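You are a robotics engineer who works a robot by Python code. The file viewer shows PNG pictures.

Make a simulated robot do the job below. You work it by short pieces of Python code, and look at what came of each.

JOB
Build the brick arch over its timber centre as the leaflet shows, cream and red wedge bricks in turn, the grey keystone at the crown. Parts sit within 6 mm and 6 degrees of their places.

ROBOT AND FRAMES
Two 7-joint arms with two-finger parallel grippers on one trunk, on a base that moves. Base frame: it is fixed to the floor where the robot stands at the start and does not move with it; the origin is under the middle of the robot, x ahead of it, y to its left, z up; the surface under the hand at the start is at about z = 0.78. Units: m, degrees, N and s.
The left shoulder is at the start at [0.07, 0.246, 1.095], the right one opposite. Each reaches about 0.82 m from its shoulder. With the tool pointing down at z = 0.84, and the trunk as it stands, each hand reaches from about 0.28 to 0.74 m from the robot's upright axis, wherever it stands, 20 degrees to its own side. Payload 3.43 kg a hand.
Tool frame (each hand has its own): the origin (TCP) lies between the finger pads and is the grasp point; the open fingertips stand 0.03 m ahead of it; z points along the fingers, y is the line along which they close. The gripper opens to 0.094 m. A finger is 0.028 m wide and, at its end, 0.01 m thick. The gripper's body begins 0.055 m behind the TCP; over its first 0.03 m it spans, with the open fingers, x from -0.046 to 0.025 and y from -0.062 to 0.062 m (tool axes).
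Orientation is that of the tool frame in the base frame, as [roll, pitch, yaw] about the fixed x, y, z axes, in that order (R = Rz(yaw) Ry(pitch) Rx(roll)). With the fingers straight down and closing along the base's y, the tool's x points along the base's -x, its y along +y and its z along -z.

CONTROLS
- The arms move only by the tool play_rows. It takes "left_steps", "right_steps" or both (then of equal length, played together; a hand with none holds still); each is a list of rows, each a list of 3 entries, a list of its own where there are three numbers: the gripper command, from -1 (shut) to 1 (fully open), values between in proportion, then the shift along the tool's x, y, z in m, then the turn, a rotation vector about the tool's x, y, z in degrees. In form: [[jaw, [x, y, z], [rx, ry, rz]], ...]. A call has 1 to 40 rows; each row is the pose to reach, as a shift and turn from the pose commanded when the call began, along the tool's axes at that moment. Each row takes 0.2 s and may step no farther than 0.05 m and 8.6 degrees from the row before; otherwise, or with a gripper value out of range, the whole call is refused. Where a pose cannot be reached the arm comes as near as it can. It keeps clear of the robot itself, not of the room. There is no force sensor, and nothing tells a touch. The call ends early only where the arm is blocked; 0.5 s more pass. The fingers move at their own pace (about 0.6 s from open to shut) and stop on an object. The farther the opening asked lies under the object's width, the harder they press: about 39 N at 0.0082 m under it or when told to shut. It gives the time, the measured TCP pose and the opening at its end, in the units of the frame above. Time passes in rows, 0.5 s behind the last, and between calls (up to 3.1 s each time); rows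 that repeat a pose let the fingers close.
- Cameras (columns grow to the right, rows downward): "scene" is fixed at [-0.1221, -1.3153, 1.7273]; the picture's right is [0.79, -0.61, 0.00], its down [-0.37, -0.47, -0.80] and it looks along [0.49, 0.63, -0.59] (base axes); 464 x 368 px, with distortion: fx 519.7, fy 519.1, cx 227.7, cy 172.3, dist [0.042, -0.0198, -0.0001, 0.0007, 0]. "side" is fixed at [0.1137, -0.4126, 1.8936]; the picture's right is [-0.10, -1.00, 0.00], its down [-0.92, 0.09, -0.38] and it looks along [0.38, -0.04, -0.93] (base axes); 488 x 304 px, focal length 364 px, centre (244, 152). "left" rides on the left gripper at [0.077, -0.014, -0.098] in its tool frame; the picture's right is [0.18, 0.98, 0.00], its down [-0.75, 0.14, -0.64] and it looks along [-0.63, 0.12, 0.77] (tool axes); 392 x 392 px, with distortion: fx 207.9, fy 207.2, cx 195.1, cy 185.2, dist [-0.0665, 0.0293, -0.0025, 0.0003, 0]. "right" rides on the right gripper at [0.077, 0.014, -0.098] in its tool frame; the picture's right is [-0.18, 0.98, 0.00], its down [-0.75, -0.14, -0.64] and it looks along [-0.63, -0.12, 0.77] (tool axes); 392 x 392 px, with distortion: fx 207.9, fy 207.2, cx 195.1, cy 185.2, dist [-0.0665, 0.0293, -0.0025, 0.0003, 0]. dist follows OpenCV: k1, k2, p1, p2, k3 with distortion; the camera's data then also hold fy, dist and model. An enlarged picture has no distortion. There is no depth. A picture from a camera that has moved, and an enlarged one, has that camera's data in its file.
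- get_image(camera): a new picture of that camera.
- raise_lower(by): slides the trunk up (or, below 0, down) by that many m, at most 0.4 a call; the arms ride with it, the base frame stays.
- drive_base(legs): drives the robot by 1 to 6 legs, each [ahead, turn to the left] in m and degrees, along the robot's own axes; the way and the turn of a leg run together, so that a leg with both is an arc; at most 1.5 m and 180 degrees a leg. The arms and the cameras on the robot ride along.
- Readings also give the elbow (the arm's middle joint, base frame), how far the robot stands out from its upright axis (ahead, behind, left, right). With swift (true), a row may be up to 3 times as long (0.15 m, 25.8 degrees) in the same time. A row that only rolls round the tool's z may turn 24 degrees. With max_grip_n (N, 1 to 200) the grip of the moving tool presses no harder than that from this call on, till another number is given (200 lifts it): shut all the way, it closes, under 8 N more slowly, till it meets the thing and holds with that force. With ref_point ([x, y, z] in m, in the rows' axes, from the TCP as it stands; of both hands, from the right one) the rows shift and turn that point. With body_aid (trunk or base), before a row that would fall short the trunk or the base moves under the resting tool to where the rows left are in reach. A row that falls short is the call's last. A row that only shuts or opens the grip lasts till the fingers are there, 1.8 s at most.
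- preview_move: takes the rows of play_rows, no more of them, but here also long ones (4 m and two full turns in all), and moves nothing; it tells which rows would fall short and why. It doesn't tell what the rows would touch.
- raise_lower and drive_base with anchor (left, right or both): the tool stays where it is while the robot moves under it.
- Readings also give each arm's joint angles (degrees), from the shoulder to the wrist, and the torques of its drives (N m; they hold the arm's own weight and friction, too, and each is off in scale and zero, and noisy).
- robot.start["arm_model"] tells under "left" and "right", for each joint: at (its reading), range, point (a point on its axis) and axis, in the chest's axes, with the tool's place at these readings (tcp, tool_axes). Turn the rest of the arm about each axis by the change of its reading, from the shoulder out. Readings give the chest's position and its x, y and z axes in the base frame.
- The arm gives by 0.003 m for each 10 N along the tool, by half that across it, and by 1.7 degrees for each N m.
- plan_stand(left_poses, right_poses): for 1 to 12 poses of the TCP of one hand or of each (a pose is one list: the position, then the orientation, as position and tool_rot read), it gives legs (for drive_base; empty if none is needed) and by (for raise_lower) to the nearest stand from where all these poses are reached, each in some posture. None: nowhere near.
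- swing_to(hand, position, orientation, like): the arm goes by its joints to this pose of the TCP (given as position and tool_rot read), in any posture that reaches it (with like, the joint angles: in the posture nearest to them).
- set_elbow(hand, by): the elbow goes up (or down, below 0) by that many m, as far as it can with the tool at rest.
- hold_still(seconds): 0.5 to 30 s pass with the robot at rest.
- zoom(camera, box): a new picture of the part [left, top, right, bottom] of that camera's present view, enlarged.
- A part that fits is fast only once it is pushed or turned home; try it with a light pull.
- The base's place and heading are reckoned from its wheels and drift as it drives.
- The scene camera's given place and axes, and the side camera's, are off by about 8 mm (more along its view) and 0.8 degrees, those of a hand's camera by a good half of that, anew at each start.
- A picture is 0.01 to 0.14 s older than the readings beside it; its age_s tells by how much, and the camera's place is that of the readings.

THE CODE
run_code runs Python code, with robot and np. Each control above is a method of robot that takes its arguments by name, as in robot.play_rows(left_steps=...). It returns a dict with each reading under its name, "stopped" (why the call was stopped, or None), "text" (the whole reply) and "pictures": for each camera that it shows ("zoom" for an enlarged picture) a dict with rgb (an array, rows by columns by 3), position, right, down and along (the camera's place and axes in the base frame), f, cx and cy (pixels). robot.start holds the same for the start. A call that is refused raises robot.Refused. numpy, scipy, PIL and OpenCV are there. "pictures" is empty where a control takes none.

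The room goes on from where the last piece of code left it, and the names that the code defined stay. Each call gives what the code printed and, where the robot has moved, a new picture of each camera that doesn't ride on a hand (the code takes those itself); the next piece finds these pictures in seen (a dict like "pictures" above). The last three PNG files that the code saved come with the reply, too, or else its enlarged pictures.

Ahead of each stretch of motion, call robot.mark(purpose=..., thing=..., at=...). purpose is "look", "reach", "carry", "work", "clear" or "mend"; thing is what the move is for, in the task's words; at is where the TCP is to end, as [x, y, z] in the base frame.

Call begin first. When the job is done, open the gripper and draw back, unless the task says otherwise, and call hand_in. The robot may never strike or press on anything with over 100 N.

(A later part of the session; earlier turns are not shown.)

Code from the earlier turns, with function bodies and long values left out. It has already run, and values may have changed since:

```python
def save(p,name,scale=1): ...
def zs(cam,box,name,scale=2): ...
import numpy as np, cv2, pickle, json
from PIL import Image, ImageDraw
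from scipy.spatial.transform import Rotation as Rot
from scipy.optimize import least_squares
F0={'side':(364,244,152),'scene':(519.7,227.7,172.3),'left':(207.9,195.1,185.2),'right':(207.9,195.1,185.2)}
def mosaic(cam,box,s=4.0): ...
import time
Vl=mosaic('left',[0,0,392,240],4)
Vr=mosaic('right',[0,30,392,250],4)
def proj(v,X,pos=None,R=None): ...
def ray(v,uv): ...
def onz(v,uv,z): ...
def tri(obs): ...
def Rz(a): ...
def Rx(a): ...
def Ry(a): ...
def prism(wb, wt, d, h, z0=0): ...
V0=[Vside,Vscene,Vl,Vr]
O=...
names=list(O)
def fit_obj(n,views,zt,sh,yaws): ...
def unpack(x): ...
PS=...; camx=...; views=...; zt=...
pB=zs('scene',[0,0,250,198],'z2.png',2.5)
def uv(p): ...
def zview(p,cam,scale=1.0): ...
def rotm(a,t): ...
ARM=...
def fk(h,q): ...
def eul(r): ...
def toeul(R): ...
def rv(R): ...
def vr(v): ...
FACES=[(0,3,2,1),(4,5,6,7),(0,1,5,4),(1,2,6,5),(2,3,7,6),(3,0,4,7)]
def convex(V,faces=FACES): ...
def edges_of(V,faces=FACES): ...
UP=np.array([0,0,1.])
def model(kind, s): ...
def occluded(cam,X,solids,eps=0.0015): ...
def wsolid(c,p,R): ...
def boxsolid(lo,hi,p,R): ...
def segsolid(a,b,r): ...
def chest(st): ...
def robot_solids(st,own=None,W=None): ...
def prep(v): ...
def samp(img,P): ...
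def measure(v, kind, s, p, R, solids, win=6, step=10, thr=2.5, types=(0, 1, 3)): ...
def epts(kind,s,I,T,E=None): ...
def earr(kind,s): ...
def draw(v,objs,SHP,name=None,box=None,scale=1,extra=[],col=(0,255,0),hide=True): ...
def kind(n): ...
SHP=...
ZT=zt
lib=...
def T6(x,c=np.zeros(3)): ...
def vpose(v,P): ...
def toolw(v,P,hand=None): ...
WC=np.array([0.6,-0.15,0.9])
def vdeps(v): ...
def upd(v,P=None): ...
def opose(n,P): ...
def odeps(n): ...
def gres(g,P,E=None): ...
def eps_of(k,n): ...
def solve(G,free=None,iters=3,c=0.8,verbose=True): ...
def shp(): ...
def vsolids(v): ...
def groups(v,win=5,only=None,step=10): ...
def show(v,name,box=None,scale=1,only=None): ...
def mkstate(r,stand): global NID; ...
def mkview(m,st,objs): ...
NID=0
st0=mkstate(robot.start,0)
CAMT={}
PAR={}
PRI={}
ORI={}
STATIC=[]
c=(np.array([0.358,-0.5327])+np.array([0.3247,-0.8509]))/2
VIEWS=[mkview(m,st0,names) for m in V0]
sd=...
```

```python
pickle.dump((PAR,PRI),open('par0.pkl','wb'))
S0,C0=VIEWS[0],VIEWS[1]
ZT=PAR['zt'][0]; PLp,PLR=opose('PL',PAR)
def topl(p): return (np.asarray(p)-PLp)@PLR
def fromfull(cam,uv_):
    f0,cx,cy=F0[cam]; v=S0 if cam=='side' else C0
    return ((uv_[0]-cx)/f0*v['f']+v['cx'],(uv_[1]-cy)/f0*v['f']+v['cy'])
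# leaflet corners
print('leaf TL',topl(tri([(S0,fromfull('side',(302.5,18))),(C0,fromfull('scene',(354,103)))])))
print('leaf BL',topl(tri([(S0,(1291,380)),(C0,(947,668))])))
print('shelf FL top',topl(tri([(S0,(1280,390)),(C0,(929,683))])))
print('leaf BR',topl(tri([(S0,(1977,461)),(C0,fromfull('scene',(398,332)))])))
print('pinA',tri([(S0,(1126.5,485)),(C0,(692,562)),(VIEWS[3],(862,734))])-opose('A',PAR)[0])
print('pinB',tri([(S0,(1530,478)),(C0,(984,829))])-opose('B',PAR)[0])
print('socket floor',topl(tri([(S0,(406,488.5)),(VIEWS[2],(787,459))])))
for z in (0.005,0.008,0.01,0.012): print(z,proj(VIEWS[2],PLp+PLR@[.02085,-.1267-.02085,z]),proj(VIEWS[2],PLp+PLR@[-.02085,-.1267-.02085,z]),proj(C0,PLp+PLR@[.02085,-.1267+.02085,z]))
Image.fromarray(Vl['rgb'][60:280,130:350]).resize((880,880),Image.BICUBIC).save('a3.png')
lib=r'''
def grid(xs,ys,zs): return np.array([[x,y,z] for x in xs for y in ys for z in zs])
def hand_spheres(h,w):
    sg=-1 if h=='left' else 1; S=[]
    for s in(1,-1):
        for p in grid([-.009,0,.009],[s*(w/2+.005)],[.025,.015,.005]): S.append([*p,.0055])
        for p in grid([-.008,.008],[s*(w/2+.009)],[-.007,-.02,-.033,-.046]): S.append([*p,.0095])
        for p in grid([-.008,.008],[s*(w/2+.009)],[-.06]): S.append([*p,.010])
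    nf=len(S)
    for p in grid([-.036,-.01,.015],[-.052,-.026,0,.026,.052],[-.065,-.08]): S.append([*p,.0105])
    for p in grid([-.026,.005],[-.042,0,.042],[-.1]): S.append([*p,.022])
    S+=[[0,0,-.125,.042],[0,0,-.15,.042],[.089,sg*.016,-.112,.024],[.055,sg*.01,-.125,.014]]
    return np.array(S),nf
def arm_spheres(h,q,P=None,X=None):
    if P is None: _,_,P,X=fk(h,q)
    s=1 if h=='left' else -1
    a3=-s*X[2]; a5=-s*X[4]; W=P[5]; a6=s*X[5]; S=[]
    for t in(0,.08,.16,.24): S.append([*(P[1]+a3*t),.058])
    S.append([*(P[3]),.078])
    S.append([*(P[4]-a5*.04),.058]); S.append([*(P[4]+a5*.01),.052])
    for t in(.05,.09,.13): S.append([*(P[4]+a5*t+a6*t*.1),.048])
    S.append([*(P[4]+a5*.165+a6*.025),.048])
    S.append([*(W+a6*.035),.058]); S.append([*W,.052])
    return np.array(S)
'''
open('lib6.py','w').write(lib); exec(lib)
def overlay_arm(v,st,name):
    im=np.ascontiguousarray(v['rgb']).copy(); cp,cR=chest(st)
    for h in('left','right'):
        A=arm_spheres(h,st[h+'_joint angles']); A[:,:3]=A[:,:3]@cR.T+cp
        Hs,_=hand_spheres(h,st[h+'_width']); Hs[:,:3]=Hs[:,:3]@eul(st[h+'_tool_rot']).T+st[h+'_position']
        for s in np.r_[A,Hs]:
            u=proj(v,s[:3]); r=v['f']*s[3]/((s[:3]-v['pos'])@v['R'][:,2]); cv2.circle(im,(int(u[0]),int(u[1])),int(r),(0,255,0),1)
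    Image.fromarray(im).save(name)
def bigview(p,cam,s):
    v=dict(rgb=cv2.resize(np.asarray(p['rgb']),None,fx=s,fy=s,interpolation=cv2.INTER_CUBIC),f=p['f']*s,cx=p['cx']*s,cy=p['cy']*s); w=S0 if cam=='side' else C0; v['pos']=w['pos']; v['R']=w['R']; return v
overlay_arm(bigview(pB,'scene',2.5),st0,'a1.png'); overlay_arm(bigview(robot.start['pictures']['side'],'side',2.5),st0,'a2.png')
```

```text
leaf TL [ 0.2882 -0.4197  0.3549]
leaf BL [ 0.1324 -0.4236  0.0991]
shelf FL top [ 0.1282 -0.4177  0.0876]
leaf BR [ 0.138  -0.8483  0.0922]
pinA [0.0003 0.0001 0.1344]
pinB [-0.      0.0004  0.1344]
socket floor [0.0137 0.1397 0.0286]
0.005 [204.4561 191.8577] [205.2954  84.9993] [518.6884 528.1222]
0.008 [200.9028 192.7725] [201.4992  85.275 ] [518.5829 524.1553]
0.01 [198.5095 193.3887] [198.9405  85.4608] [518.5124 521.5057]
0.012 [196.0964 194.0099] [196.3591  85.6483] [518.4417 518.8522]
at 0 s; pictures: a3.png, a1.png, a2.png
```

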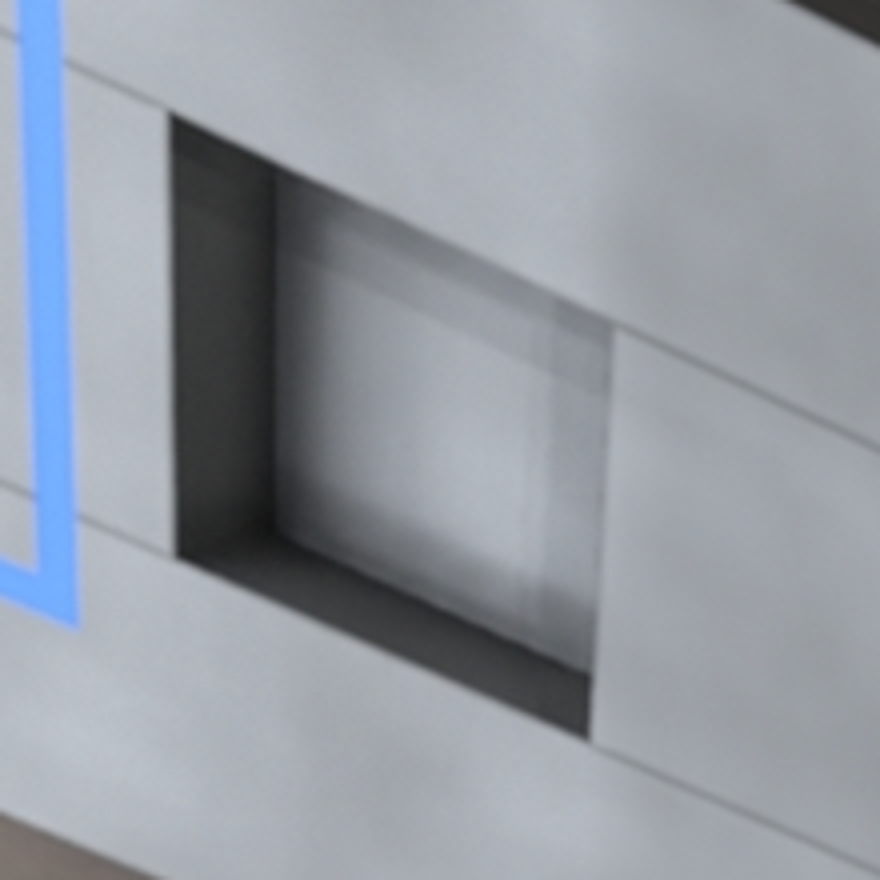

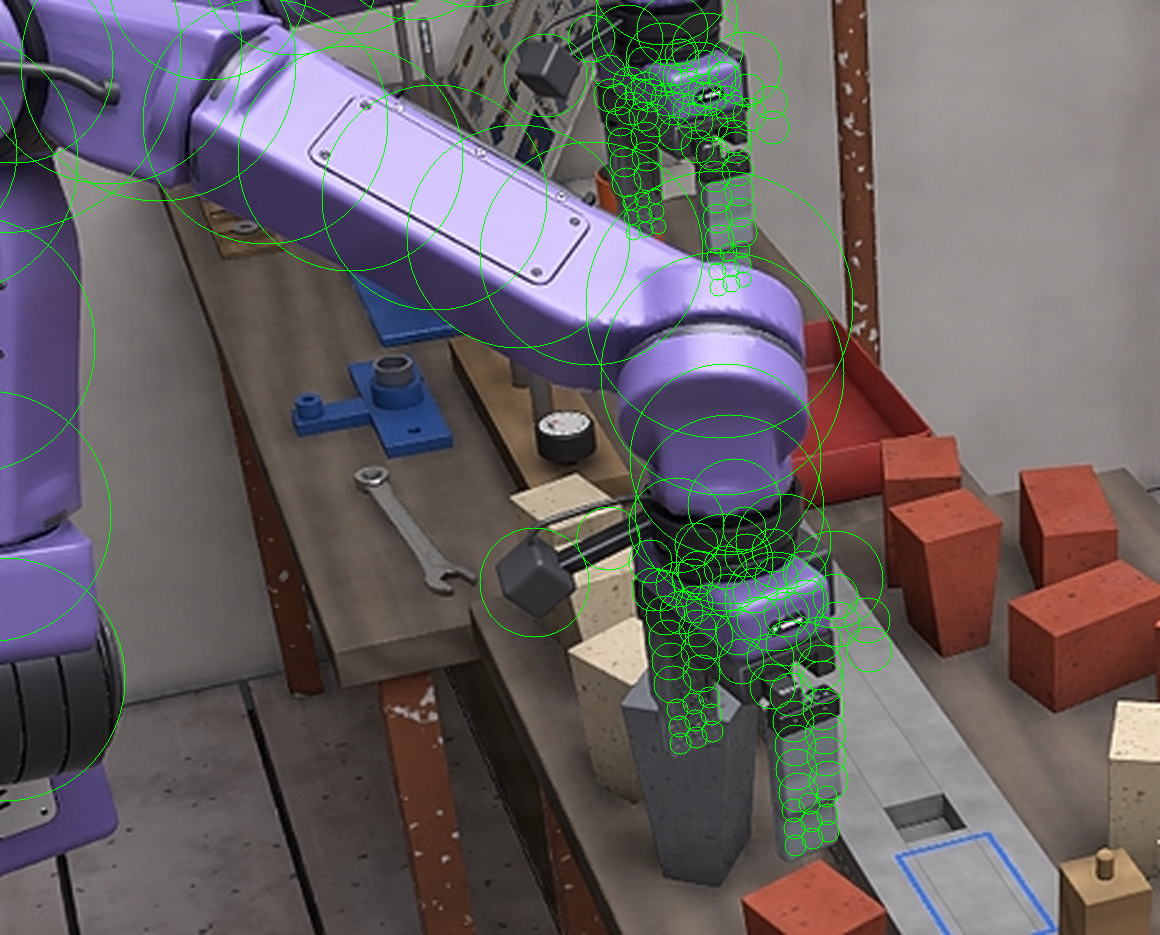

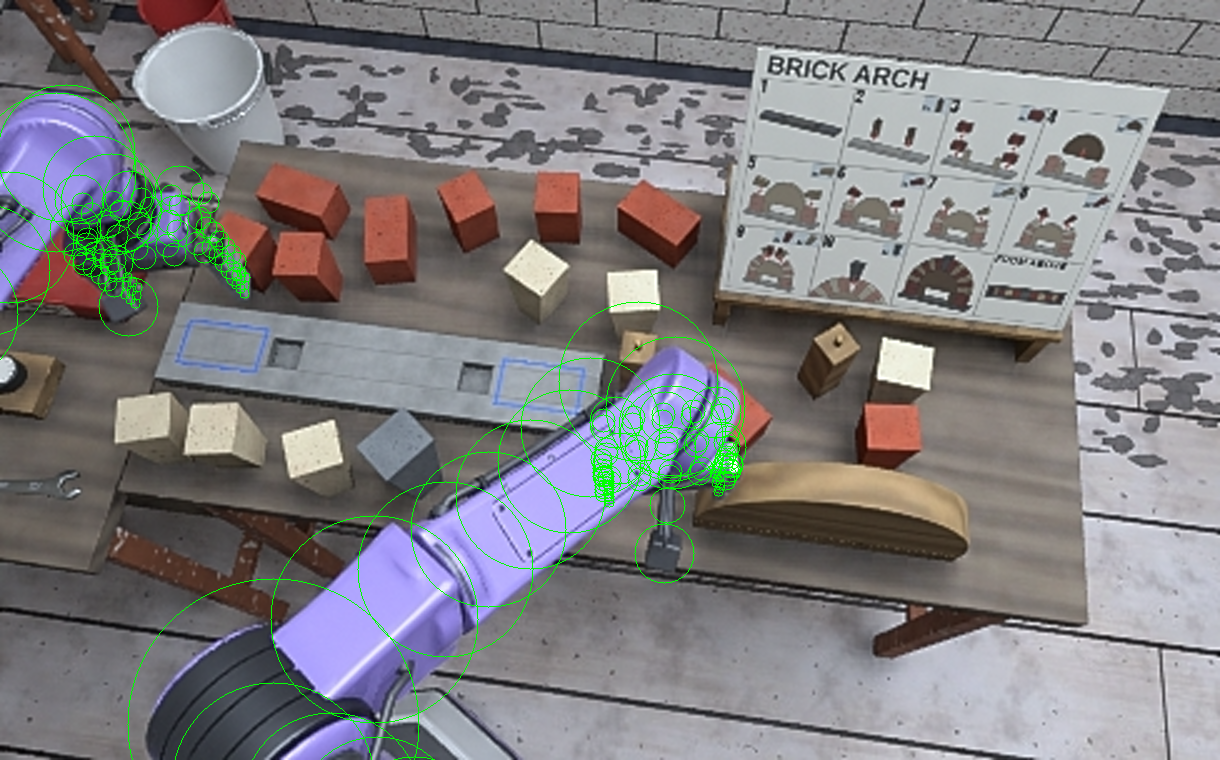

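```python
lib=r'''
MIR=np.diag([1.,-1,1]); SH_=np.array([.07,.2463,0]); E1=np.array([-.0296,0,-.2895]); E2=np.array([.0296,0,-.3346]); A6=np.array([0,-.8660254,.5]); RT0=np.diag([-1.,1,-1])
QLO,QHI=ARM['left']['rng'].T
def wrap(a): return (a+180)%360-180
def rvb(ax,t): return Rot.from_rotvec(np.outer(t,ax)).as_matrix()
def ik_all(h,p,R,psi=np.arange(-180,180,7.5),wr=(-1,1)):
    # chest frame; psi=0: elbow straight up, psi>0: elbow outward. gives psi,q, spheres
    if h=='right': p=MIR@p; R=MIR@R@MIR
    W=p-R[:,2]*.19; d=W-SH_; L=np.linalg.norm(d); l1=np.linalg.norm(E1); l2=np.linalg.norm(E2)
    c=(L*L-l1*l1-l2*l2)/(2*l1*l2)
    if abs(c)>=1: return None
    q4=np.arccos(c)+np.arctan(.0296/.2895)+np.arctan(.0296/.3346)
    R4=Ry(np.degrees(q4)); w0=E1+R4@E2; n0=w0/L; e0=E1-(E1@n0)*n0; e0/=np.linalg.norm(e0); B0=np.c_[n0,e0,np.cross(n0,e0)]
    n=d/L; up=UP-(UP@n)*n; up/=np.linalg.norm(up); out=np.cross(up,n)
    ps=np.radians(psi); e=np.outer(np.cos(ps),up)+np.outer(np.sin(ps),out)
    B=np.stack([np.tile(n,(len(ps),1)),e,np.cross(n,e)],2); Rs=B@B0.T
    q2=np.arcsin(np.clip(-Rs[:,1,2],-1,1)); q1=-np.arctan2(Rs[:,0,2],Rs[:,2,2]); q3=np.arctan2(Rs[:,1,0],Rs[:,1,1])
    Rf=Rs@R4; Q=Rf.transpose(0,2,1)@R@RT0; c6=(Q[:,2,2]-.25)/.75; okk=c6>-1; res=[]
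    for s6 in wr:
        q6=s6*np.arccos(np.clip(c6,-1,1)); R6=rvb(A6,q6)
        q5=np.arctan2(Q[:,1,2],Q[:,0,2])-np.arctan2(R6[:,1,2],R6[:,0,2]); R5=rvb(UP,q5); R7=(R5@R6).transpose(0,2,1)@Q; q7=np.arctan2(R7[:,1,0],R7[:,0,0])
        a3=-Rs[:,:,2]; a5=-Rf[:,:,2]; a6=Rf@R5@A6; El=SH_+Rs@E1; P4=W-a5*.2275
        S=np.stack([SH_+a3*.08,SH_+a3*.16,SH_+a3*.24,El,P4-a5*.04,P4+a5*.01,P4+a5*.05,P4+a5*.09+a6*.008,P4+a5*.13+a6*.013,P4+a5*.165+a6*.022,W+a6*.03,np.tile(W,(len(ps),1))],1)
        if h=='right': S=S@MIR
        for br in(0,1):
            q=np.degrees(np.c_[q1,q2,q3,np.full(len(ps),q4),q5,q6,q7])
            if br: q[:,0]+=180; q[:,1]=180-q[:,1]; q[:,2]+=180
            q=wrap(q); m=np.minimum(q-QLO,QHI-q).min(1); ok=okk&(m>0)
            if ok.any(): res.append((psi[ok],q[ok],S[ok],m[ok]))
    if not res: return None
    return [np.concatenate([r[i] for r in res]) for i in range(4)]
ARAD=np.array([.052,.052,.055,.072,.055,.048,.044,.042,.042,.042,.05,.048])
def sdist(X,solids):
    d=np.full(X.shape[:-1],9.)
    for N,D in solids: d=np.minimum(d,(X@N.T-D).max(-1))
    return d
def PLW(p,R=np.eye(3)):
    pp,pR=opose('PL',PAR); return pp+pR@np.asarray(p,float),pR@R
def env_solids():
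    pp,pR=opose('PL',PAR); S=[boxsolid([-.2,-.9,-.06],[.34,.3,0],pp,pR),boxsolid([-.3,.3,-.06],[.2,1.4,0.0],pp,pR),boxsolid([-.08,.36,0],[.25,1.0,.075],pp,pR)]
    V=np.array([[.124,-.86,0],[.33,-.86,0],[.33,-.412,0],[.124,-.412,0],[.124,-.86,.095],[.33,-.86,.095],[.33,-.412,.095],[.124,-.412,.095]]); S.append(wsolid(convex(V),pp,pR))
    V=np.array([[.128,-.855,.095],[.33,-.855,.095],[.33,-.415,.095],[.128,-.415,.095],[.286,-.855,.36],[.33,-.855,.36],[.33,-.415,.36],[.286,-.415,.36]]); S.append(wsolid(convex(V),pp,pR))
    return S
DA=180/13; SPR=.158; APO=.1598
def slot(s):
    k=s[0]; sg={'L':1,'R':-1}.get(s[-1],0)
    if k=='p': return PLW([0,sg*.1267,.01])
    if k=='b': return PLW([0,sg*.211,.03+.064*(int(s[1])-1)])
    if k=='c': return PLW([0,0,.13])
    th=90 if k=='k' else (int(s[1])-.5)*DA
    R=Rx(-sg*(90-th)); return PLW(np.array([0,0,SPR])+APO*R[:,2],R)
def osolids(objs,skip=()):
    return [wsolid(c,p,R) for n,(p,R) in objs.items() if n not in skip for c in model(kind(n),PAR['s_'+kind(n)])[1]]
def grasp(n,flip,tilt,gz=None,gy=0):
    # tool pose in the part's frame; flip: quarter turns about the part's z
    gz={'wedge':.068,'key':.1,'pier':.04,'post':.095,'CB':.155}[kind(n)] if gz is None else gz
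    R=np.array([[0,1,0],[1,0,0],[0,0,-1.]]).T
    R=Rz(90*flip)@R@Ry(tilt); return np.array([0,gy,gz]),R
def comp(a,b): return a[0]+a[1]@b[0],a[1]@b[1]
def inv(a): return -a[1].T@a[0],a[1].T
'''
open('lib7.py','w').write(lib); exec(lib)
cp,cR=chest(st0)
for h in('left','right'):
    p=cR.T@(np.array(st0[h+'_position'])-cp); R=cR.T@eul(st0[h+'_tool_rot'])
    ps,q,S,m=ik_all(h,p,R,np.arange(-180,180,1.)); i=np.argmin(abs(q-st0[h+'_joint angles']).sum(1)); print(h,ps[i],q[i],S[i,3]+cp)
OB0={n:opose(n,PAR) for n in names}
for n in names: print(n,topl(OB0[n][0])[:2],round(wrap(PAR['o_'+n][2]-PAR['o_PL'][2]),1))
# clearance of open fingers at each pick, by opening and tilt
ENV=env_solids()
for n in names:
    if n=='PL': continue
    out=[]
    for w in(.094,.075):
        Hs,nf=hand_spheres('left',w)
        for tilt in(-30,0,30):
            p,R=comp(OB0[n],grasp(n,0,tilt)); out.append((sdist(Hs[:,:3]@R.T+p,osolids(OB0,[n])+ENV)-Hs[:,3]).min())
    print(n,(np.array(out)*1000).round())
```

```text
left 22.0 [ 129.601   -17.5761   39.982    31.644    21.2381 -121.5564   77.5551] [0.2947 0.1406 1.2503]
right -14.0 [169.8789  -7.6237 -47.9437 113.7275  35.6126 -77.4411 -31.0497] [ 0.1425 -0.2298  1.3774]
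P1 [0.2278 0.1616] 167.1
P2 [0.184  0.0272] 102.7
P3 [ 0.2586 -0.333 ] 149.7
P4 [-0.0043 -0.4484] 141.2
R1 [0.1269 0.2039] 162.4
R2 [0.1121 0.1167] 95.8
R3 [ 0.2259 -0.0792] 126.9
R4 [ 0.248  -0.1974] 95.1
R5 [-0.1194 -0.2679] -162.3
R6 [-0.0209 -0.6415] -174.2
C1 [-0.1303  0.2406] -164.2
C2 [-0.1323  0.1553] 99.2
C3 [-0.1403  0.0301] 25.6
C4 [ 0.1326 -0.1893] 150.5
C5 [ 0.1163 -0.3157] -169.2
C6 [ 0.0626 -0.6544] 174.3
K [-0.1292 -0.0736] 52.0
A [ 0.0303 -0.3324] 88.6
B [ 0.0679 -0.5678] 130.1
PL [0. 0.] 0.0
CB [-0.1259 -0.5838] -0.0
P1 [ 4. 10.  8.  4. 10.  8.]
P2 [5. 6. 6. 8. 8. 6.]
P3 [-32. -27.   3. -32. -27.   3.]
P4 [ 5. 10. -8.  5. 10. -8.]
R1 [-3. 14. 13. -3. 22. 19.]
R2 [ -3.  -8. -13.   5.   1.  -5.]
R3 [-3. 21. 18. -3. 29. 24.]
R4 [-3. 11. 11. -3. 19. 16.]
R5 [10.  8.  8. 18. 15. 14.]
R6 [-12.  -9.  -8.  -4.  -0.  -0.]
C1 [-3. 17. 15. -3. 25. 23.]
C2 [-14. -12. -13.  -7.  -7.  -4.]
C3 [ 20.   6. -18.  20.   6. -18.]
C4 [-3. 19.  3. -3. 23.  3.]
C5 [-36.  -1.  -2. -36.   2.   2.]
C6 [-12. -12. -14.  -5.  -3. -14.]
K [16. 23. 22. 16. 25. 26.]
A [15. 10.  8. 20. 17. 11.]
B [ -1.   1. -10.   0.   6. -10.]
CB [24. 25. 27. 24. 25. 28.]
at 0 s; pictures: none, as the robot has not moved
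```

```python
lib=r'''
def hand_spheres(h,w):
    sg=-1 if h=='left' else 1; S=[]
    for s in(1,-1):
        for p in grid([-.009,0,.009],[s*(w/2+.005)],[.025,.015,.005]): S.append([*p,.0052])
        for p in grid([-.007,.007],[s*(w/2+.0075)],[-.005,-.015,-.025,-.035,-.045,-.055]): S.append([*p,.0078])
    nf=len(S)
    for p in grid([-.036,-.01,.015],[-.052,-.026,0,.026,.052],[-.065,-.08]): S.append([*p,.0102])
    for p in grid([-.026,.005],[-.042,0,.042],[-.1]): S.append([*p,.022])
    S+=[[0,0,-.125,.04],[0,0,-.15,.04],[.088,sg*.016,-.111,.022],[.055,sg*.01,-.125,.014]]
    return np.array(S),nf
def hclear(h,pose,w,solids,split=False):
    Hs,nf=hand_spheres(h,w); d=sdist(Hs[:,:3]@pose[1].T+pose[0],solids)-Hs[:,3]
    return (d[:nf].min(),d[nf:].min()) if split else d.min()
def standpose(u,v,hd,tz):
    pp,pR=opose('PL',PAR); p=pp+pR@[u,v,0]; p[2]=1.0955+tz; return p,pR@Rz(hd)
'''
open('lib8.py','w').write(lib); exec(lib)
SEQ=[('A','pL','right'),('B','pR','right'),('P2','b1L','left'),('P4','b1R','right'),('P1','b2L','left'),('P3','b2R','right'),('CB','c','right'),
('C1','v1L','left'),('C4','v1R','right'),('R2','v2L','left'),('R3','v2R','right'),('C2','v3L','left'),('C5','v3R','right'),('R1','v4L','left'),('R4','v4R','right'),
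('C3','v5L','left'),('C6','v5R','right'),('R5','v6L','left'),('R6','v6R','right'),('K','k','left')]
def options(SEQ,tilts=(-40,-30,-20,-10,0,10,20,30,40)):
    ob=dict(OB0); T=[]
    for n,s,h in SEQ:
        sol=osolids(ob,[n])+ENV; own=osolids({n:ob[n]}); opts=[]; kd=kind(n); wd={'post':.06,'CB':.07}.get(kd,.074)
        for fl in ((0,1,2,3) if kd=='post' else (0,2)):
            for tl in tilts:
                if kd in('post','CB') and abs(tl)>20: continue
                g=grasp(n,fl,tl,gz={'wedge':.075,'pier':.045}.get(kd)); pk=comp(ob[n],g); f,b=hclear(h,pk,wd,sol,1); b=min(b,hclear(h,pk,wd,own,1)[1]+.005)
                if f<.002 or b<.008: continue
                for sym in((0,1,2,3) if kd=='post' else (0,2)):
                    sp=slot(s); pl=comp((sp[0],sp[1]@Rz(90*sym)),g); f2,b2=hclear(h,pl,wd,sol,1)
                    if f2<.002 or b2<.008: continue
                    opts.append((fl,tl,sym,pk,pl,min(f,f2),min(b,b2)))
        T.append((n,s,h,sol,opts)); ob[n]=slot(s)
    return T
TK=options(SEQ)
for n,s,h,sol,o in TK: print(n,s,len(o),sorted({(a[0],a[1]) for a in o}))
```

```text
A pL 80 [(0, -20), (0, -10), (0, 0), (0, 10), (0, 20), (1, -20), (1, -10), (1, 0), (1, 10), (1, 20), (2, -20), (2, -10), (2, 0), (2, 10), (2, 20), (3, -20), (3, -10), (3, 0), (3, 10), (3, 20)]
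B pR 64 [(0, -20), (0, -10), (0, 0), (0, 10), (1, -20), (1, -10), (1, 0), (1, 10), (1, 20), (2, 0), (2, 10), (2, 20), (3, -20), (3, -10), (3, 0), (3, 10)]
P2 b1L 11 [(0, -30), (0, -20), (0, -10), (0, 0), (0, 10), (0, 20), (2, -10), (2, 10), (2, 30), (2, 40)]
P4 b1R 11 [(0, 0), (0, 10), (0, 20), (0, 30), (0, 40), (2, -10), (2, 0), (2, 10), (2, 20)]
P1 b2L 28 [(0, -20), (0, -10), (0, 0), (0, 10), (0, 20), (0, 30), (0, 40), (2, -40), (2, -30), (2, -20), (2, -10), (2, 0), (2, 10), (2, 20)]
P3 b2R 12 [(0, 10), (0, 20), (2, -30), (2, -20), (2, -10), (2, 0)]
CB c 20 [(0, -20), (0, -10), (0, 0), (0, 10), (0, 20), (2, -20), (2, -10), (2, 0), (2, 10), (2, 20)]
C1 v1L 23 [(0, -20), (0, -10), (0, 0), (0, 10), (0, 20), (0, 30), (0, 40), (2, -40), (2, -30), (2, -20), (2, -10), (2, 0), (2, 10), (2, 20)]
C4 v1R 20 [(0, -20), (0, -10), (0, 0), (0, 10), (0, 20), (2, -20), (2, -10), (2, 0), (2, 10), (2, 20)]
R2 v2L 4 [(2, 0), (2, 10)]
R3 v2R 31 [(0, -40), (0, -30), (0, -20), (0, -10), (0, 0), (0, 10), (0, 20), (0, 30), (0, 40), (2, -40), (2, -30), (2, -20), (2, -10), (2, 0), (2, 10), (2, 20)]
C2 v3L 21 [(0, -40), (0, -30), (0, -20), (0, -10), (0, 0), (0, 10), (0, 20), (2, 10), (2, 20), (2, 30), (2, 40)]
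C5 v3R 27 [(0, -20), (0, -10), (0, 0), (0, 10), (0, 20), (0, 30), (0, 40), (2, -40), (2, -30), (2, -20), (2, -10), (2, 0), (2, 10), (2, 20)]
R1 v4L 32 [(0, -40), (0, -30), (0, -20), (0, -10), (0, 0), (0, 10), (0, 20), (0, 30), (0, 40), (2, -30), (2, -20), (2, -10), (2, 0), (2, 10), (2, 20), (2, 30), (2, 40)]
R4 v4R 34 [(0, -40), (0, -30), (0, -20), (0, -10), (0, 0), (0, 10), (0, 20), (0, 30), (0, 40), (2, -40), (2, -30), (2, -20), (2, -10), (2, 0), (2, 10), (2, 20), (2, 30), (2, 40)]
C3 v5L 19 [(0, -40), (0, -30), (0, -20), (0, -10), (2, -10), (2, 0), (2, 10), (2, 20), (2, 30), (2, 40)]
C6 v5R 0 []
R5 v6L 34 [(0, -40), (0, -30), (0, -20), (0, -10), (0, 0), (0, 10), (0, 20), (0, 30), (0, 40), (2, -40), (2, -30), (2, -20), (2, -10), (2, 0), (2, 10), (2, 20), (2, 30), (2, 40)]
R6 v6R 34 [(0, -40), (0, -30), (0, -20), (0, -10), (0, 0), (0, 10), (0, 20), (0, 30), (0, 40), (2, -40), (2, -30), (2, -20), (2, -10), (2, 0), (2, 10), (2, 20), (2, 30), (2, 40)]
K k 22 [(0, -40), (0, -30), (0, -20), (0, -10), (0, 0), (0, 10), (0, 20), (2, 10), (2, 20), (2, 30), (2, 40)]
at 0 s; pictures: none, as the robot has not moved
```

```python
def options(SEQ,tilts=(-40,-30,-20,-10,0,10,20,30,40)):
    ob=dict(OB0); T=[]
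    for n,s,h in SEQ:
        sol=osolids(ob,[n])+ENV; own=osolids({n:ob[n]}); opts=[]; kd=kind(n); wd={'post':.06,'CB':.07}.get(kd,.066)
        for fl in ((0,1,2,3) if kd=='post' else (0,2)):
            for tl in tilts:
                if kd in('post','CB') and abs(tl)>20: continue
                g=grasp(n,fl,tl,gz={'wedge':.075,'pier':.045}.get(kd)); pk=comp(ob[n],g); f,b=hclear(h,pk,wd,sol,1); b=min(b,hclear(h,pk,wd,own,1)[1]+.005)
                if f<.002 or b<.008: continue
                for sym in((0,1,2,3) if kd=='post' else (0,2)):
                    sp=slot(s); pl=comp((sp[0],sp[1]@Rz(90*sym)),g); f2,b2=hclear(h,pl,wd,sol,1)
                    if f2<.002 or b2<.008: continue
                    opts.append((fl,tl,sym,pk,pl,min(f,f2),min(b,b2)))
        T.append((n,s,h,sol,opts)); ob[n]=slot(s)
    return T
def pack(solids):
    m=max(len(D) for N,D in solids); out=[]
    small=[c for c in solids if len(c[1])==6]; big=[c for c in solids if len(c[1])!=6]
    return (np.concatenate([c[0] for c in small]).astype(np.float32),np.concatenate([c[1] for c in small]).astype(np.float32),big)
def pdist(X,pk):
    d=(X.astype(np.float32)@pk[0].T-pk[1]); d=d.reshape(*d.shape[:-1],-1,6).max(-1).min(-1)
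    for N,D in pk[2]: d=np.minimum(d,(X@N.T-D).max(-1))
    return d
PSI=np.arange(-20,91,10.)
def armscore(h,pose,ch,pk,wr=(-1,)):
    p,R=comp(inv(ch),pose); r=ik_all(h,p,R,PSI,wr)
    if r is None: return 0,None
    ps,q,S,m=r; cl=(pdist(S@ch[1].T+ch[0],pk)-ARAD).min(1)
    ok=(m>6)&(cl>.015)&(q[:,3]>28)
    return len(set(ps[ok])),(ps[ok],q[ok],cl[ok])
TK=options(SEQ); PK=[pack(t[3]) for t in TK]
def evalstand(u,v,hd,tzs,tasks=None):
    out=[]
    for i,(n,s,h,sol,o) in enumerate(TK):
        if tasks and n not in tasks: continue
        best=(0,None)
        for tz in tzs:
            ch=standpose(u,v,hd,tz); c={}
            for fl,tl,sym,pk,pl,f,b in o:
                if kind(n)=='post' and tl!=0: continue
                if (fl,tl) not in c: c[fl,tl]=armscore(h,pk,ch,PK[i])[0]
                if c[fl,tl]<=best[0]: continue
                sc=min(c[fl,tl],armscore(h,pl,ch,PK[i])[0])
                if sc>best[0]: best=(sc,(tz,fl,tl,sym))
        out.append(best)
    return out
t=time.time()
print([t_[0] for t_ in TK])
for u in(-.40,-.33,-.27):
  for v in(-.08,-.16,-.24):
    for hd in(-15,0):
        r=evalstand(u,v,hd,(0.08,.16)); print(u,v,hd,[a[0] for a in r],flush=True)
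        if time.time()-t>100: break
print(time.time()-t)
```

```text
['A', 'B', 'P2', 'P4', 'P1', 'P3', 'CB', 'C1', 'C4', 'R2', 'R3', 'C2', 'C5', 'R1', 'R4', 'C3', 'C6', 'R5', 'R6', 'K']
-0.4 -0.08 -15 [0, 7, 12, 10, 12, 0, 8, 10, 9, 12, 3, 0, 11, 11, 0, 3, 10, 0, 10, 1]
-0.4 -0.08 0 [0, 9, 11, 12, 12, 10, 10, 11, 11, 11, 9, 9, 12, 10, 10, 4, 11, 0, 10, 3]
-0.4 -0.16 -15 [0, 5, 12, 9, 12, 0, 4, 12, 7, 12, 0, 11, 9, 10, 0, 0, 10, 0, 10, 0]
-0.4 -0.16 0 [0, 8, 11, 10, 12, 9, 8, 12, 9, 11, 6, 10, 11, 7, 9, 7, 10, 0, 10, 2]
-0.4 -0.24 -15 [0, 0, 12, 7, 12, 0, 0, 10, 4, 12, 0, 10, 8, 3, 0, 9, 9, 2, 8, 0]
-0.4 -0.24 0 [0, 6, 12, 9, 12, 0, 4, 11, 8, 10, 0, 9, 10, 1, 7, 8, 10, 2, 10, 3]
-0.33 -0.08 -15 [0, 7, 12, 10, 12, 9, 9, 7, 9, 12, 6, 0, 11, 10, 8, 0, 10, 0, 9, 0]
-0.33 -0.08 0 [0, 9, 10, 12, 12, 10, 9, 11, 10, 11, 9, 0, 12, 9, 7, 0, 8, 0, 9, 0]
-0.33 -0.16 -15 [0, 5, 12, 9, 12, 4, 6, 8, 8, 12, 2, 0, 10, 10, 6, 0, 10, 0, 9, 0]
-0.33 -0.16 0 [0, 8, 12, 9, 12, 9, 8, 12, 9, 12, 8, 0, 11, 10, 8, 0, 9, 0, 9, 0]
-0.33 -0.24 -15 [0, 0, 12, 7, 12, 0, 0, 8, 6, 10, 0, 7, 8, 10, 2, 6, 9, 1, 9, 0]
-0.33 -0.24 0 [0, 6, 12, 8, 12, 7, 0, 12, 8, 12, 6, 10, 10, 9, 7, 11, 9, 0, 9, 0]
-0.27 -0.08 -15 [0, 7, 11, 10, 10, 9, 9, 5, 9, 10, 6, 0, 11, 0, 8, 0, 8, 0, 9, 0]
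-0.27 -0.08 0 [0, 9, 10, 10, 12, 9, 8, 9, 10, 11, 8, 0, 0, 0, 6, 0, 7, 0, 8, 0]
-0.27 -0.16 -15 [0, 5, 11, 8, 10, 7, 4, 6, 8, 11, 4, 0, 9, 2, 7, 0, 9, 0, 9, 0]
-0.27 -0.16 0 [0, 7, 11, 8, 12, 7, 7, 10, 9, 12, 7, 0, 0, 10, 8, 0, 8, 0, 9, 0]
-0.27 -0.24 -15 [0, 1, 10, 6, 10, 2, 0, 7, 6, 10, 0, 5, 9, 8, 4, 1, 9, 0, 9, 0]
-0.27 -0.24 0 [0, 5, 12, 7, 12, 5, 0, 10, 8, 12, 4, 5, 0, 11, 7, 8, 9, 0, 9, 0]
7.894258499145508
at 0 s; pictures: none, as the robot has not moved
```

```python
SEQ2=SEQ+[]
TK=options(SEQ); 
alt=options([('A','pL','left')])+options([('A','pR','right')])+options([('B','pL','right')])
sw=[(n,s,'right' if h=='left' else 'left') for n,s,h in SEQ]; TS=options(sw)
TK=TK+alt+[TS[15],TS[17],TS[19]]
PK=[pack(t[3]) for t in TK]
print([t_[0]+t_[1]+t_[2][0] for t_ in TK])
t=time.time(); RES={}
for u in(-.48,-.44,-.40,-.36):
  for v in(-.03,-.1,-.17,-.24):
    for hd in(0,10,20):
        r=evalstand(u,v,hd,(0.,0.08,.16)); RES[u,v,hd]=r; print(u,v,hd,' '.join('%2d'%a[0] for a in r),flush=True)
print(time.time()-t)
```

```text
['ApLr', 'BpRr', 'P2b1Ll', 'P4b1Rr', 'P1b2Ll', 'P3b2Rr', 'CBcr', 'C1v1Ll', 'C4v1Rr', 'R2v2Ll', 'R3v2Rr', 'C2v3Ll', 'C5v3Rr', 'R1v4Ll', 'R4v4Rr', 'C3v5Ll', 'C6v5Rr', 'R5v6Ll', 'R6v6Rr', 'Kkl', 'ApLl', 'ApRr', 'BpLr', 'C3v5Lr', 'R5v6Lr', 'Kkr']
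-0.48 -0.03 0  4 10  9 12  0  0 10 12 12 10  7 11 12 10  0  9 11  5 11  9  0 10  4  3 10  9
-0.48 -0.03 10  7 11  6 12  0  0 11 12 11  0 12 10 12  0  0 10 12  3 11  8  0 11  7  4 10 10
-0.48 -0.03 20  9 12  0 12  0 12 11 12 12  0 12 10 11  0  7  9  5  0 10  7  0 12  9  5 11  7
-0.48 -0.1 0  0  9 11 12  0  0  9 12 11  8  4 11 12  6  0 10 11  7 11  9  0  9  0  0  9  8
-0.48 -0.1 10  4 10  8 12  0  0 10 12 12  0 11 11 12  0  3 10 11  6 11  9  0 10  4  3 10  8
-0.48 -0.1 20  7 11  5 12  0 12 11 12 12  0 12 10 11  0  7 10 10  3 11  9  0 11  8  3 10  7
-0.48 -0.17 0  0  8 12 10  0  0  7 12 10  0  0 11 11  0  0 10 11  7 11  9  0  8  0  0  6  3
-0.48 -0.17 10  0 10 10 12  0  0  9 12 11  0  9 12 12  0  0 11 11  7 11 10  0 10  0  0  9  7
-0.48 -0.17 20  4 10  7 12  0 11 10 12 12  0 12 11 12  0 10 11 11  6 11  9  0 10  4  1  9  6
-0.48 -0.24 0  0  6 12  9  0  0  0 12  8  0  0 11 11  0  0 12 10  7 10  9  7  6  0  0  0  0
-0.48 -0.24 10  0  8 12 10  0  0  8 12 10  0  0 12 11  0  0 12 11  9 10 10  0  8  0  0  6  3
-0.48 -0.24 20  0  9  9 12  0  6  9 12 11  0 11 12 12  0  8 12 11  8 11 10  0 10  0  0  8  5
-0.44 -0.03 0  5 10  9 12 12  0 10 12 12 11 10 10 12 11  0  8 11  1 11  6  0 10  5  0 10  9
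-0.44 -0.03 10  8 11  7 12  0 11 10 12 12  9 12 10 11  9  8  8 11  2 10  8  0 11  8  3 10  6
-0.44 -0.03 20  8 11  3 12  0 12 11 11 12  0 12 10 11  0  8  9  4  0  8  7  0 11  9  4 10  1
-0.44 -0.1 0  0  9 12 11 12  0  9 12 11 12  8 10 12  9  3  9 11  2 11  6  0  9  0  0 10  7
-0.44 -0.1 10  5 10  9 12  0 11 10 12 11  7 11 11 12  7 10  9 11  6 10  8  0 10  5  0  9  6
-0.44 -0.1 20  7 11  6 12  0 12  9 12 12  0 12 10 11  0  9 10  7  4 10  9  0 11  8  3 10  5
-0.44 -0.17 0  0  8 12 10 12  0  8 12 10 11  5 11 11  0  0  9 10  3 10  8  3  8  0  0  7  5
-0.44 -0.17 10  0  9 10 11  0 10  9 12 11  0  9 12 12  0 10 10 11  7 11  8  0 10  0  0  8  5
-0.44 -0.17 20  5 10  8 12  0 11  9 12 11  0 11 11 12  0 11 11 11  6 10 10  0 10  5  0 10  5
-0.44 -0.24 0  0  7 12  9 12  0  4 12  9  7  0 11 11  0  0  8 10  3 10  6  7  7  0  0  0  0
-0.44 -0.24 10  0  9 12 10  0  6  7 12 10  0  6 12 11  0  8 11 10  9 10  9  3  9  0  0  6  2
-0.44 -0.24 20  0  9  9 10  0 10  7 12 11  0 10 12 12  0 11 12 11  8 11 10  0 10  0  0  9  4
-0.4 -0.03 0  5 10 10 12 12 11 10 11 11 11 10  9 12 12 10  4 11  0 10  4  0 10  5  0  9  6
-0.4 -0.03 10  7 10  7 12 11 12 10 12 12  9 11 10 10 11  8  7  6  0  9  5  0 10  8  3  9  2
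-0.4 -0.03 20  9 11  5 12  0 12  9 12 12  6 12 10 12  9  3  8  4  0  7  7  0 10  9  4  8  0
-0.4 -0.1 0  0 10 11 11 12 10 10 11 10 11  8  9 12  9 10  3 11  1 10  4  0 10  0  0  8  5
-0.4 -0.1 10  5 10  9 12 12 10 10 12 11 10 10 10 12  9 11  8  9  0 10  7  0 10  5  0 10  4
-0.4 -0.1 20  7 11  7 12  0 11  8 12 12  5 12 10 11  6  6  8  6  3  9  8  0 10  8  3  9  3
-0.4 -0.17 0  0  9 12 10 12  9  8 12 10 10  6 10 11  7  9  8 10  2 10  3  4  9  0  0  7  4
-0.4 -0.17 10  0  9 10 11 12 10  9 12 11 11  9 12 12  2 11  9 11  3 10  8  0 10  0  0  9  4
-0.4 -0.17 20  5 10  8 11  0 11  7 12 11  0 11 11 11  0  8  9  8  6 10  8  0 10  5  0 10  4
-0.4 -0.24 0  0  7 12  9 12  3  4 11  9 10  1  9 10  1  7  8 10  2 10  3  7  7  0  0  0  0
-0.4 -0.24 10  0  8 12  9 12  9  0 12 10  5  7 12 11  0  9 10 10  5 10  7  4  9  0  0  7  2
-0.4 -0.24 20  0  9  9 10  0  9  0 12 11  0 10 12 12  0 11 11 10  8 10  8  0 10  0  0  9  3
-0.36 -0.03 0  5 10 10 12 12 11 10 12 11 10 10  8 12  9 11  2  8  0  9  4  0 10  5  0  9  2
-0.36 -0.03 10  6 10  8 12 12 11 10 12 12  9 11  9 11 12  5  4  5  0  8  3  0 10  8  3  8  0
-0.36 -0.03 20  7 10  5 12  7  4  7 12 12  7 12 10 11 10  1  7  5  0  7  4  0 10  9  4  7  0
-0.36 -0.1 0  0  9 11 11 12 10  9 12 10 12  8  9 12  9 10  1 10  0  9  2  0 10  0  0  9  4
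-0.36 -0.1 10  4 10  9 12 12 10  9 12 11 10 10  9 11 12  7  4  7  0  9  4  0  9  5  0  9  3
-0.36 -0.1 20  6 10  7 11  9 10  6 12 12  9 12 10  0  9  5  7  6  0  8  7  0 10  7  3  8  2
-0.36 -0.17 0  0  9 12 10 12 10  7 12 10 12  7  9 11  9  8  0  9  1  9  0  5  9  0  0  8  3
-0.36 -0.17 10  0  9 10 10 12 10  8 12 10 12  9 11 12  7  9  9  8  1 10  4  0 10  0  0  9  3
-0.36 -0.17 20  2  9  9  9 11 10  5 12 11 10 10 11  0  0  7  9  7  2 10  7  0  9  5  0  9  3
-0.36 -0.24 0  0  7 12  9 12  8  0 12  9 10  4 10 10  3  8  8 10  2  9  0  6  7  0  0  0  0
-0.36 -0.24 10  0  7 12  9 12  8  0 12 10 12  8 11 11  1  9 11 10  3 10  2  5  8  0  0  7  1
-0.36 -0.24 20  0  9 10 10 12  9  0 12 10  4  9 12  4  0  9  9  9  6 10  8  0  9  0  0  8  1
37.507909536361694
at 0 s; pictures: none, as the robot has not moved
```

```python
t=time.time()
print([t_[0]+t_[1]+t_[2][0] for t_ in TK])
for u in(-.44,-.42,-.40):
  for v in(0.03,-.02,-.06):
    for hd in(0,4,8,12):
        r=evalstand(u,v,hd,(-.05,0.02,0.09,.16)); RES[u,v,hd]=r; print(u,v,hd,' '.join('%2d'%a[0] for a in r),flush=True)
for t_,a in zip(TK,RES[-.42,-.02,4]): print(t_[:3],a)
```

```text
['ApLr', 'BpRr', 'P2b1Ll', 'P4b1Rr', 'P1b2Ll', 'P3b2Rr', 'CBcr', 'C1v1Ll', 'C4v1Rr', 'R2v2Ll', 'R3v2Rr', 'C2v3Ll', 'C5v3Rr', 'R1v4Ll', 'R4v4Rr', 'C3v5Ll', 'C6v5Rr', 'R5v6Ll', 'R6v6Rr', 'Kkl', 'ApLl', 'ApRr', 'BpLr', 'C3v5Lr', 'R5v6Lr', 'Kkr']
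-0.44 0.03 0  8 11  8 12 11  0 11 12 12 10 11 10 12 12  0  8 12  0 11  5  0 11  8  4  9  9
-0.44 0.03 4  8 11  7 12  0  0 10 12 12  9 11 10 12 12  0  8 12  0  9  6  0 11  8  5  9  9
-0.44 0.03 8  8 11  6 12  0 12 11 12 12  8 12 10 10 11  5  8  6  0  9  9  0 11  9  5 10  8
-0.44 0.03 12  8 11  4 12  0 12 11 11 12  6 12 10 10 10  6  9  4  0  8  8  0 11  9  4 10  4
-0.44 -0.02 0  6 11  9 12 12  0 10 12 12 11 10 10 12 11  0  8 11  2 11  6  0 11  6  2 10  9
-0.44 -0.02 4  7 11  8 12 11  7 10 12 12 10 11 10 12 11  6  8 12  2 10  7  0 11  7  3 10  9
-0.44 -0.02 8  7 11  8 12  0 11 10 12 12  9 12 10 12 10  9  8 11  3 10  9  0 11  7  3 10  8
-0.44 -0.02 12  8 11  6 12  0 12 11 12 12  7 12 10 10  9  7  9  6  1  9  9  0 11  8  3 10  5
-0.44 -0.06 0  0 10 10 12 12  0 10 12 11 12  9 10 12 11  2  8 11  3 11  6  0 10  0  0 10  8
-0.44 -0.06 4  5 10  9 12 12  9 10 12 12 11 10 11 12 10  7  8 11  3 10  8  0 10  5  0 10  8
-0.44 -0.06 8  7 10  8 12  0 11 10 12 12 10 11 11 12  9  8  9 11  6 10  9  0 11  6  1 10  7
-0.44 -0.06 12  7 10  8 12  0 11 10 12 12  6 12 10 11  8  8 10 10  5 10  9  0 11  7  2 10  7
-0.42 0.03 0  8 11  8 12 12  0 10 12 12 10 11 10 12 12  2  7 12  0 10  5  0 11  8  4  9  8
-0.42 0.03 4  8 11  7 12 11 11 10 12 12  9 11 10 12 12  8  7 12  0  9  5  0 11  9  4 10  7
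-0.42 0.03 8  8 11  6 12  0 12 11 12 12  8 12 10 10 11  6  8  5  0  8  6  0 11  8  4 10  3
-0.42 0.03 12  8 11  5 12  0 12 11 11 12  7 12 10 11 11  8  8  5  0  8  7  0 11  9  4 10  2
-0.42 -0.02 0  6 11  9 12 12  8 10 12 12 11 10 10 12 11  6  6 11  1 10  5  0 11  6  1  9  8
-0.42 -0.02 4  7 10  9 12 12 11 10 12 12 10 11 10 12 11 10  7 12  1 10  5  0 10  7  3 10  7
-0.42 -0.02 8  7 10  8 12 10 12 10 12 12  9 11 10 11 11  8  8  8  0  9  7  0 11  7  3 10  5
-0.42 -0.02 12  8 11  7 12  0 12 11 12 12  8 12 10 11 10  7  8  6  1  9  9  0 11  8  3 10  2
-0.42 -0.06 0  3 10 11 12 12 11 10 11 11 11  9  9 12 10  7  5 11  2 10  5  0 10  3  0  9  7
-0.42 -0.06 4  5 10  9 12 12 11 10 12 11 11 10 10 12 11  9  8 11  2 10  6  0 11  5  0  9  7
-0.42 -0.06 8  6 10  9 12 11 11 10 12 11 10 11 11 12 10 11  8 11  2 10  7  0 10  6  1 10  6
-0.42 -0.06 12  7 10  8 12  0 11 10 12 12  9 11 10 11  9  8  8  7  3 10  9  0 10  7  3 10  4
-0.4 0.03 0  8 11  8 12 12 11 10 11 11 10 11  9 12 12 10  4 12  0  9  5  0 11  8  4  9  7
-0.4 0.03 4  8 11  8 12 12 12 11 11 12  9 11 10 10 12  7  6  6  0  8  5  0 11  8  4 10  2
-0.4 0.03 8  8 11  7 12 11 12 11 12 12  8 12 10 10 11  7  7  5  0  8  5  0 11  8  4 10  1
-0.4 0.03 12  8 11  5 12  0 12 11 11 12  7 12  9 11 11  9  8  5  0  7  5  0 11 10  5  9  0
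-0.4 -0.02 0  6 10 10 12 12 11 10 11 11 11 10  9 12 12 10  3 11  0 10  4  0 10  6  2 10  7
-0.4 -0.02 4  6 10  9 12 12 11 10 12 11 10 10 10 12 11 12  6 11  0  9  5  0 10  6  2 10  3
-0.4 -0.02 8  7 10  8 12 12 12 10 12 12  9 11 10 11 11  8  7  6  0  9  5  0 10  7  3 10  1
-0.4 -0.02 12  7 11  7 12  9 12 11 12 12  8 12 10 10 11  8  7  5  0  8  6  0 10  9  3  9  0
-0.4 -0.06 0  4 10 10 12 12 10 10 11 11 11  9  9 12 11 10  4 11  1 10  4  0 10  4  0  9  6
-0.4 -0.06 4  6 10  9 12 12 11 10 12 11 11 10 10 12 10 11  5 11  1 10  5  0 10  6  0 10  6
-0.4 -0.06 8  6 10  9 12 12 11 10 12 11 10 10 10 12 10 11  7  9  1 10  6  0 10  6  2 10  5
-0.4 -0.06 12  7 11  8 12 11 11 10 12 12  9 11 10 10 11  8  8  6  1  9  7  0 10  8  2 10  2
('A', 'pL', 'right') (7, (-0.05, 0, 0, 1))
('B', 'pR', 'right') (10, (-0.05, 0, 0, 1))
('P2', 'b1L', 'left') (9, (-0.05, 0, -20, 0))
('P4', 'b1R', 'right') (12, (0.02, 0, 20, 0))
('P1', 'b2L', 'left') (12, (-0.05, 0, 30, 2))
('P3', 'b2R', 'right') (11, (0.02, 0, 10, 2))
('CB', 'c', 'right') (10, (0.09, 0, -20, 2))
('C1', 'v1L', 'left') (12, (0.16, 0, 40, 0))
('C4', 'v1R', 'right') (12, (0.16, 0, -10, 2))
('R2', 'v2L', 'left') (10, (0.09, 0, 20, 0))
('R3', 'v2R', 'right') (11, (0.09, 0, -20, 2))
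('C2', 'v3L', 'left') (10, (0.02, 0, 10, 2))
('C5', 'v3R', 'right') (12, (0.16, 0, -20, 0))
('R1', 'v4L', 'left') (11, (0.09, 0, 30, 2))
('R4', 'v4R', 'right') (10, (0.16, 0, -10, 0))
('C3', 'v5L', 'left') (7, (0.09, 0, -20, 0))
('C6', 'v5R', 'right') (12, (0.16, 2, -30, 0))
('R5', 'v6L', 'left') (1, (-0.05, 0, 40, 0))
('R6', 'v6R', 'right') (10, (0.16, 0, 30, 2))
('K', 'k', 'left') (5, (-0.05, 0, -30, 0))
('A', 'pL', 'left') (0, None)
('A', 'pR', 'right') (10, (-0.05, 0, 0, 1))
('B', 'pL', 'right') (7, (-0.05, 0, 0, 1))
('C3', 'v5L', 'right') (3, (-0.05, 2, 20, 2))
('R5', 'v6L', 'right') (10, (0.16, 0, -20, 2))
('K', 'k', 'right') (7, (0.02, 0, 10, 2))
at 0 s; pictures: none, as the robot has not moved
```

```python
print('     '+' '.join(t_[0].rjust(2) for t_ in TK))
for tz in(-.1,-.05,0,.04,.08,.12,.16):
    r=evalstand(-.41,-.04,5,(tz,)); print('%5.2f'%tz,' '.join('%2d'%a[0] for a in r))
gp,gR=standpose(-.41,-.04,5,0); gh=toeul(gR)[2]; print(gp,gh)
def simlegs(legs,n=20):
    x=np.array([0.,0.]); h=0; tr=[]
    for a,t_ in legs:
        for i in range(n):
            hm=np.radians(h+t_/n/2); x=x+a/n*np.array([np.cos(hm),np.sin(hm)]); h+=t_/n; tr.append((*x,h))
    return np.array(tr)
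def f(x): e=simlegs([(0,x[0]),(x[1],x[2])])[-1]; return [(e[0]-gp[0])*100,(e[1]-gp[1])*100,e[2]-gh]
s=least_squares(f,[-40,.2,30]); print(s.x)
def f2(x): e=simlegs([(x[1]*.35,x[0]),(x[1]*.65,x[2])])[-1]; return [(e[0]-gp[0])*100,(e[1]-gp[1])*100,e[2]-gh]
s2=least_squares(f2,[-40,.2,30]); print(s2.x)
dr=np.degrees(np.arctan2(gp[1],gp[0])); print(dr,np.hypot(*gp[:2]),gh-dr)
for legs in([(0,s.x[0]),(s.x[1],s.x[2])],[(0,dr),(np.hypot(*gp[:2]),0),(0,gh-dr)]):
    tr=simlegs(legs); sol=osolids(OB0)+ENV; m=[]
    for x,y,h in tr:
        m.append([hclear(hh,comp((np.array([x,y,0]),Rz(h)),(np.array(st0[hh+'_position']),eul(st0[hh+'_tool_rot']))),.094,sol) for hh in('left','right')])
    print(np.min(m,0))
```

```text
A  B P2 P4 P1 P3 CB C1 C4 R2 R3 C2 C5 R1 R4 C3 C6 R5 R6  K  A  A  B C3 R5  K
-0.10  3  5  9  4  7  6  5  0  6  5  2  0  2  5  4  5  5  3  6  5  0  3  5  2  0  5
-0.05  7  6  9 11 12  8  7  0  9  7  7  0  2  5  3  5  5  0  7  5  0  7  6  1  0  5
 0.00  6  8  9 11 12 11  8  0 11  8  9  0  3  6  4  5  6  0  7  5  0 10  6  0  0  5
 0.04  6 10  8 12 12 11  8  0 11  9  9 10  5 10  4  5  6  0  8  4  0 10  6  1  8  6
 0.08  5 10  8 12 11 11 10 12 12 10 10 10  8 10  4  6  6  0  8  2  0 10  5  1  8  4
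 0.12  5 10  8 12  0 11 10 12 11 10 10 10 11 10  9  7  7  0  8  2  0 10  5  2 10  3
 0.16  4 10  7 12  0  0 10 12 11 10 10  9 12 11 11  6 11  0 10  1  0 10  4  1 10  2
[ 0.196  -0.0939  1.0955] -8.78160291555725
[-42.3992   0.2204  33.6176]
[-45.4538   0.2219  36.6722]
-25.590420376602495 0.21729289947956665 16.808817461045244
[0.1903 0.0775]
[0.1493 0.0774]
at 0 s; pictures: none, as the robot has not moved
```

```python
def brief(r):
    print('t',r['clock'],'stopped',r['stopped'],'base',r['robot x, y, heading'],'chest',r['chest position'])
    for h in('left','right'): print(' ',h,r[h+'_position'],r[h+'_tool_rot'],'w',r[h+'_width'],'q',r[h+'_joint angles'])
rp=comp((np.array([gp[0],gp[1],0.06]),Rz(gh)),(np.array(st0['right_position']),np.eye(3)))[0]
robot.mark(purpose='reach',thing='the stand at the bench for building the arch',at=[round(float(a),3) for a in rp])
r=robot.raise_lower(by=0.06); brief(r)
r=robot.drive_base(legs=[[0,-25.6],[0.217,0],[0,16.8]]); brief(r); print(r['text'])
```

```text
t 1.2 stopped None base [0.0012, -0.0017, -0.0] chest [0.0009, -0.0003, 1.1545]
  left [0.5672, -0.0446, 1.1941] [180.0, 0.0, 180.0] w 0.0941 q [128.2, -18.2, 40.5, 29.2, 21.2, -123.2, 78.3]
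  right [0.339, -0.4785, 1.136] [-179.9, 0.0, 180.0] w 0.094 q [169.5, -7.3, -47.8, 113.3, 35.8, -77.6, -30.9]
t 7.1 stopped None base [0.1983, -0.0881, -7.9] chest [0.196, -0.0905, 1.1542]
  left [0.7515, -0.2134, 1.1944] [-180.0, 0.0, 171.9] w 0.0941 q [123.2, -14.5, 61.0, 28.8, 2.8, -128.0, 85.7]
  right [0.4632, -0.6132, 1.1353] [180.0, -0.1, 171.9] w 0.094 q [169.7, -7.3, -47.8, 113.3, 35.7, -77.7, -30.8]
clock: 7.1
left_position: [0.7515, -0.2134, 1.1944]
left_tool_rot: [-180.0, 0.0, 171.9]
left_width: 0.0941
left_joint angles: [123.2, -14.5, 61.0, 28.8, 2.8, -128.0, 85.7]
left_joint torques: [16.97, 5.66, 1.91, -5.71, 0.06, 0.01, -0.07]
left_elbow: [0.5208, 0.0125, 1.29]
right_position: [0.4632, -0.6132, 1.1353]
right_tool_rot: [180.0, -0.1, 171.9]
right_width: 0.094
right_joint angles: [169.7, -7.3, -47.8, 113.3, 35.7, -77.7, -30.8]
right_joint torques: [7.93, -4.06, -2.08, -6.67, 0.07, -0.02, 0.01]
right_elbow: [0.3031, -0.3374, 1.4357]
trunk travel left (down, up): [-0.735, 0.105]
robot x, y, heading: [0.1983, -0.0881, -7.9]
stands out: [0.619, 0.272, 0.312, 0.541]
chest position: [0.196, -0.0905, 1.1542]
chest axes: [[0.99, -0.1413, -0.0002], [0.1413, 0.99, 0.0004], [0.0001, -0.0004, 1.0]]
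at 7 s; pictures: scene, side
```

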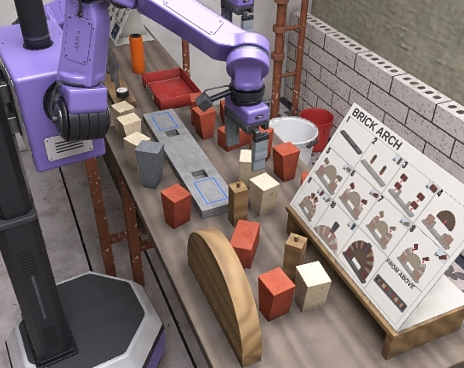

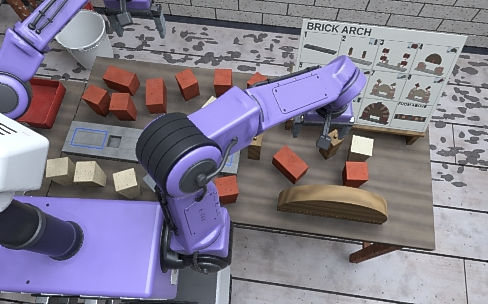

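```python
lib=r'''
def newstate(r):
    global ST
    ST=mkstate(r,STAND); return ST
def look(cam,box=None,s=3,objs=None):
    if box is None: box={'left':[0,0,392,245],'right':[0,0,392,245],'side':[30,40,450,260],'scene':[100,20,350,330]}[cam]
    v=mkview(mosaic(cam,box,s),ST,objs or CUR)
    if cam in('left','right'):
        k='n%d%s'%(ST['id'],cam); PRI[k]=(np.zeros(6),np.r_[[.0007]*3,[.08]*3])
    return v
'''
open('lib9.py','w').write(lib); exec(lib)
STAND=1; PAR['W1']=np.zeros(6); PRI['W1']=(np.zeros(6),np.array([.02,.02,.0007,.05,.05,2]))
CUR=list(names); newstate(r)
vl=look('left'); vr_=look('right')
for h,v in(('left',vl),('right',vr_)):
    tp=np.array(ST[h+'_position']); tR=eul(ST[h+'_tool_rot']); print(tR.T@(v['pos0']-tp), rv(tR.T@v['R0']@CAMT[h][1].T))
show(vl,'a1.png'); show(vr_,'a2.png');
```

```text
[ 0.0785 -0.0156 -0.0983] [-0.1103  0.1069  0.0099]
[ 0.0787  0.0158 -0.0974] [ 0.0664 -0.0316 -0.0571]
at 7 s; pictures: a1.png, a2.png
```

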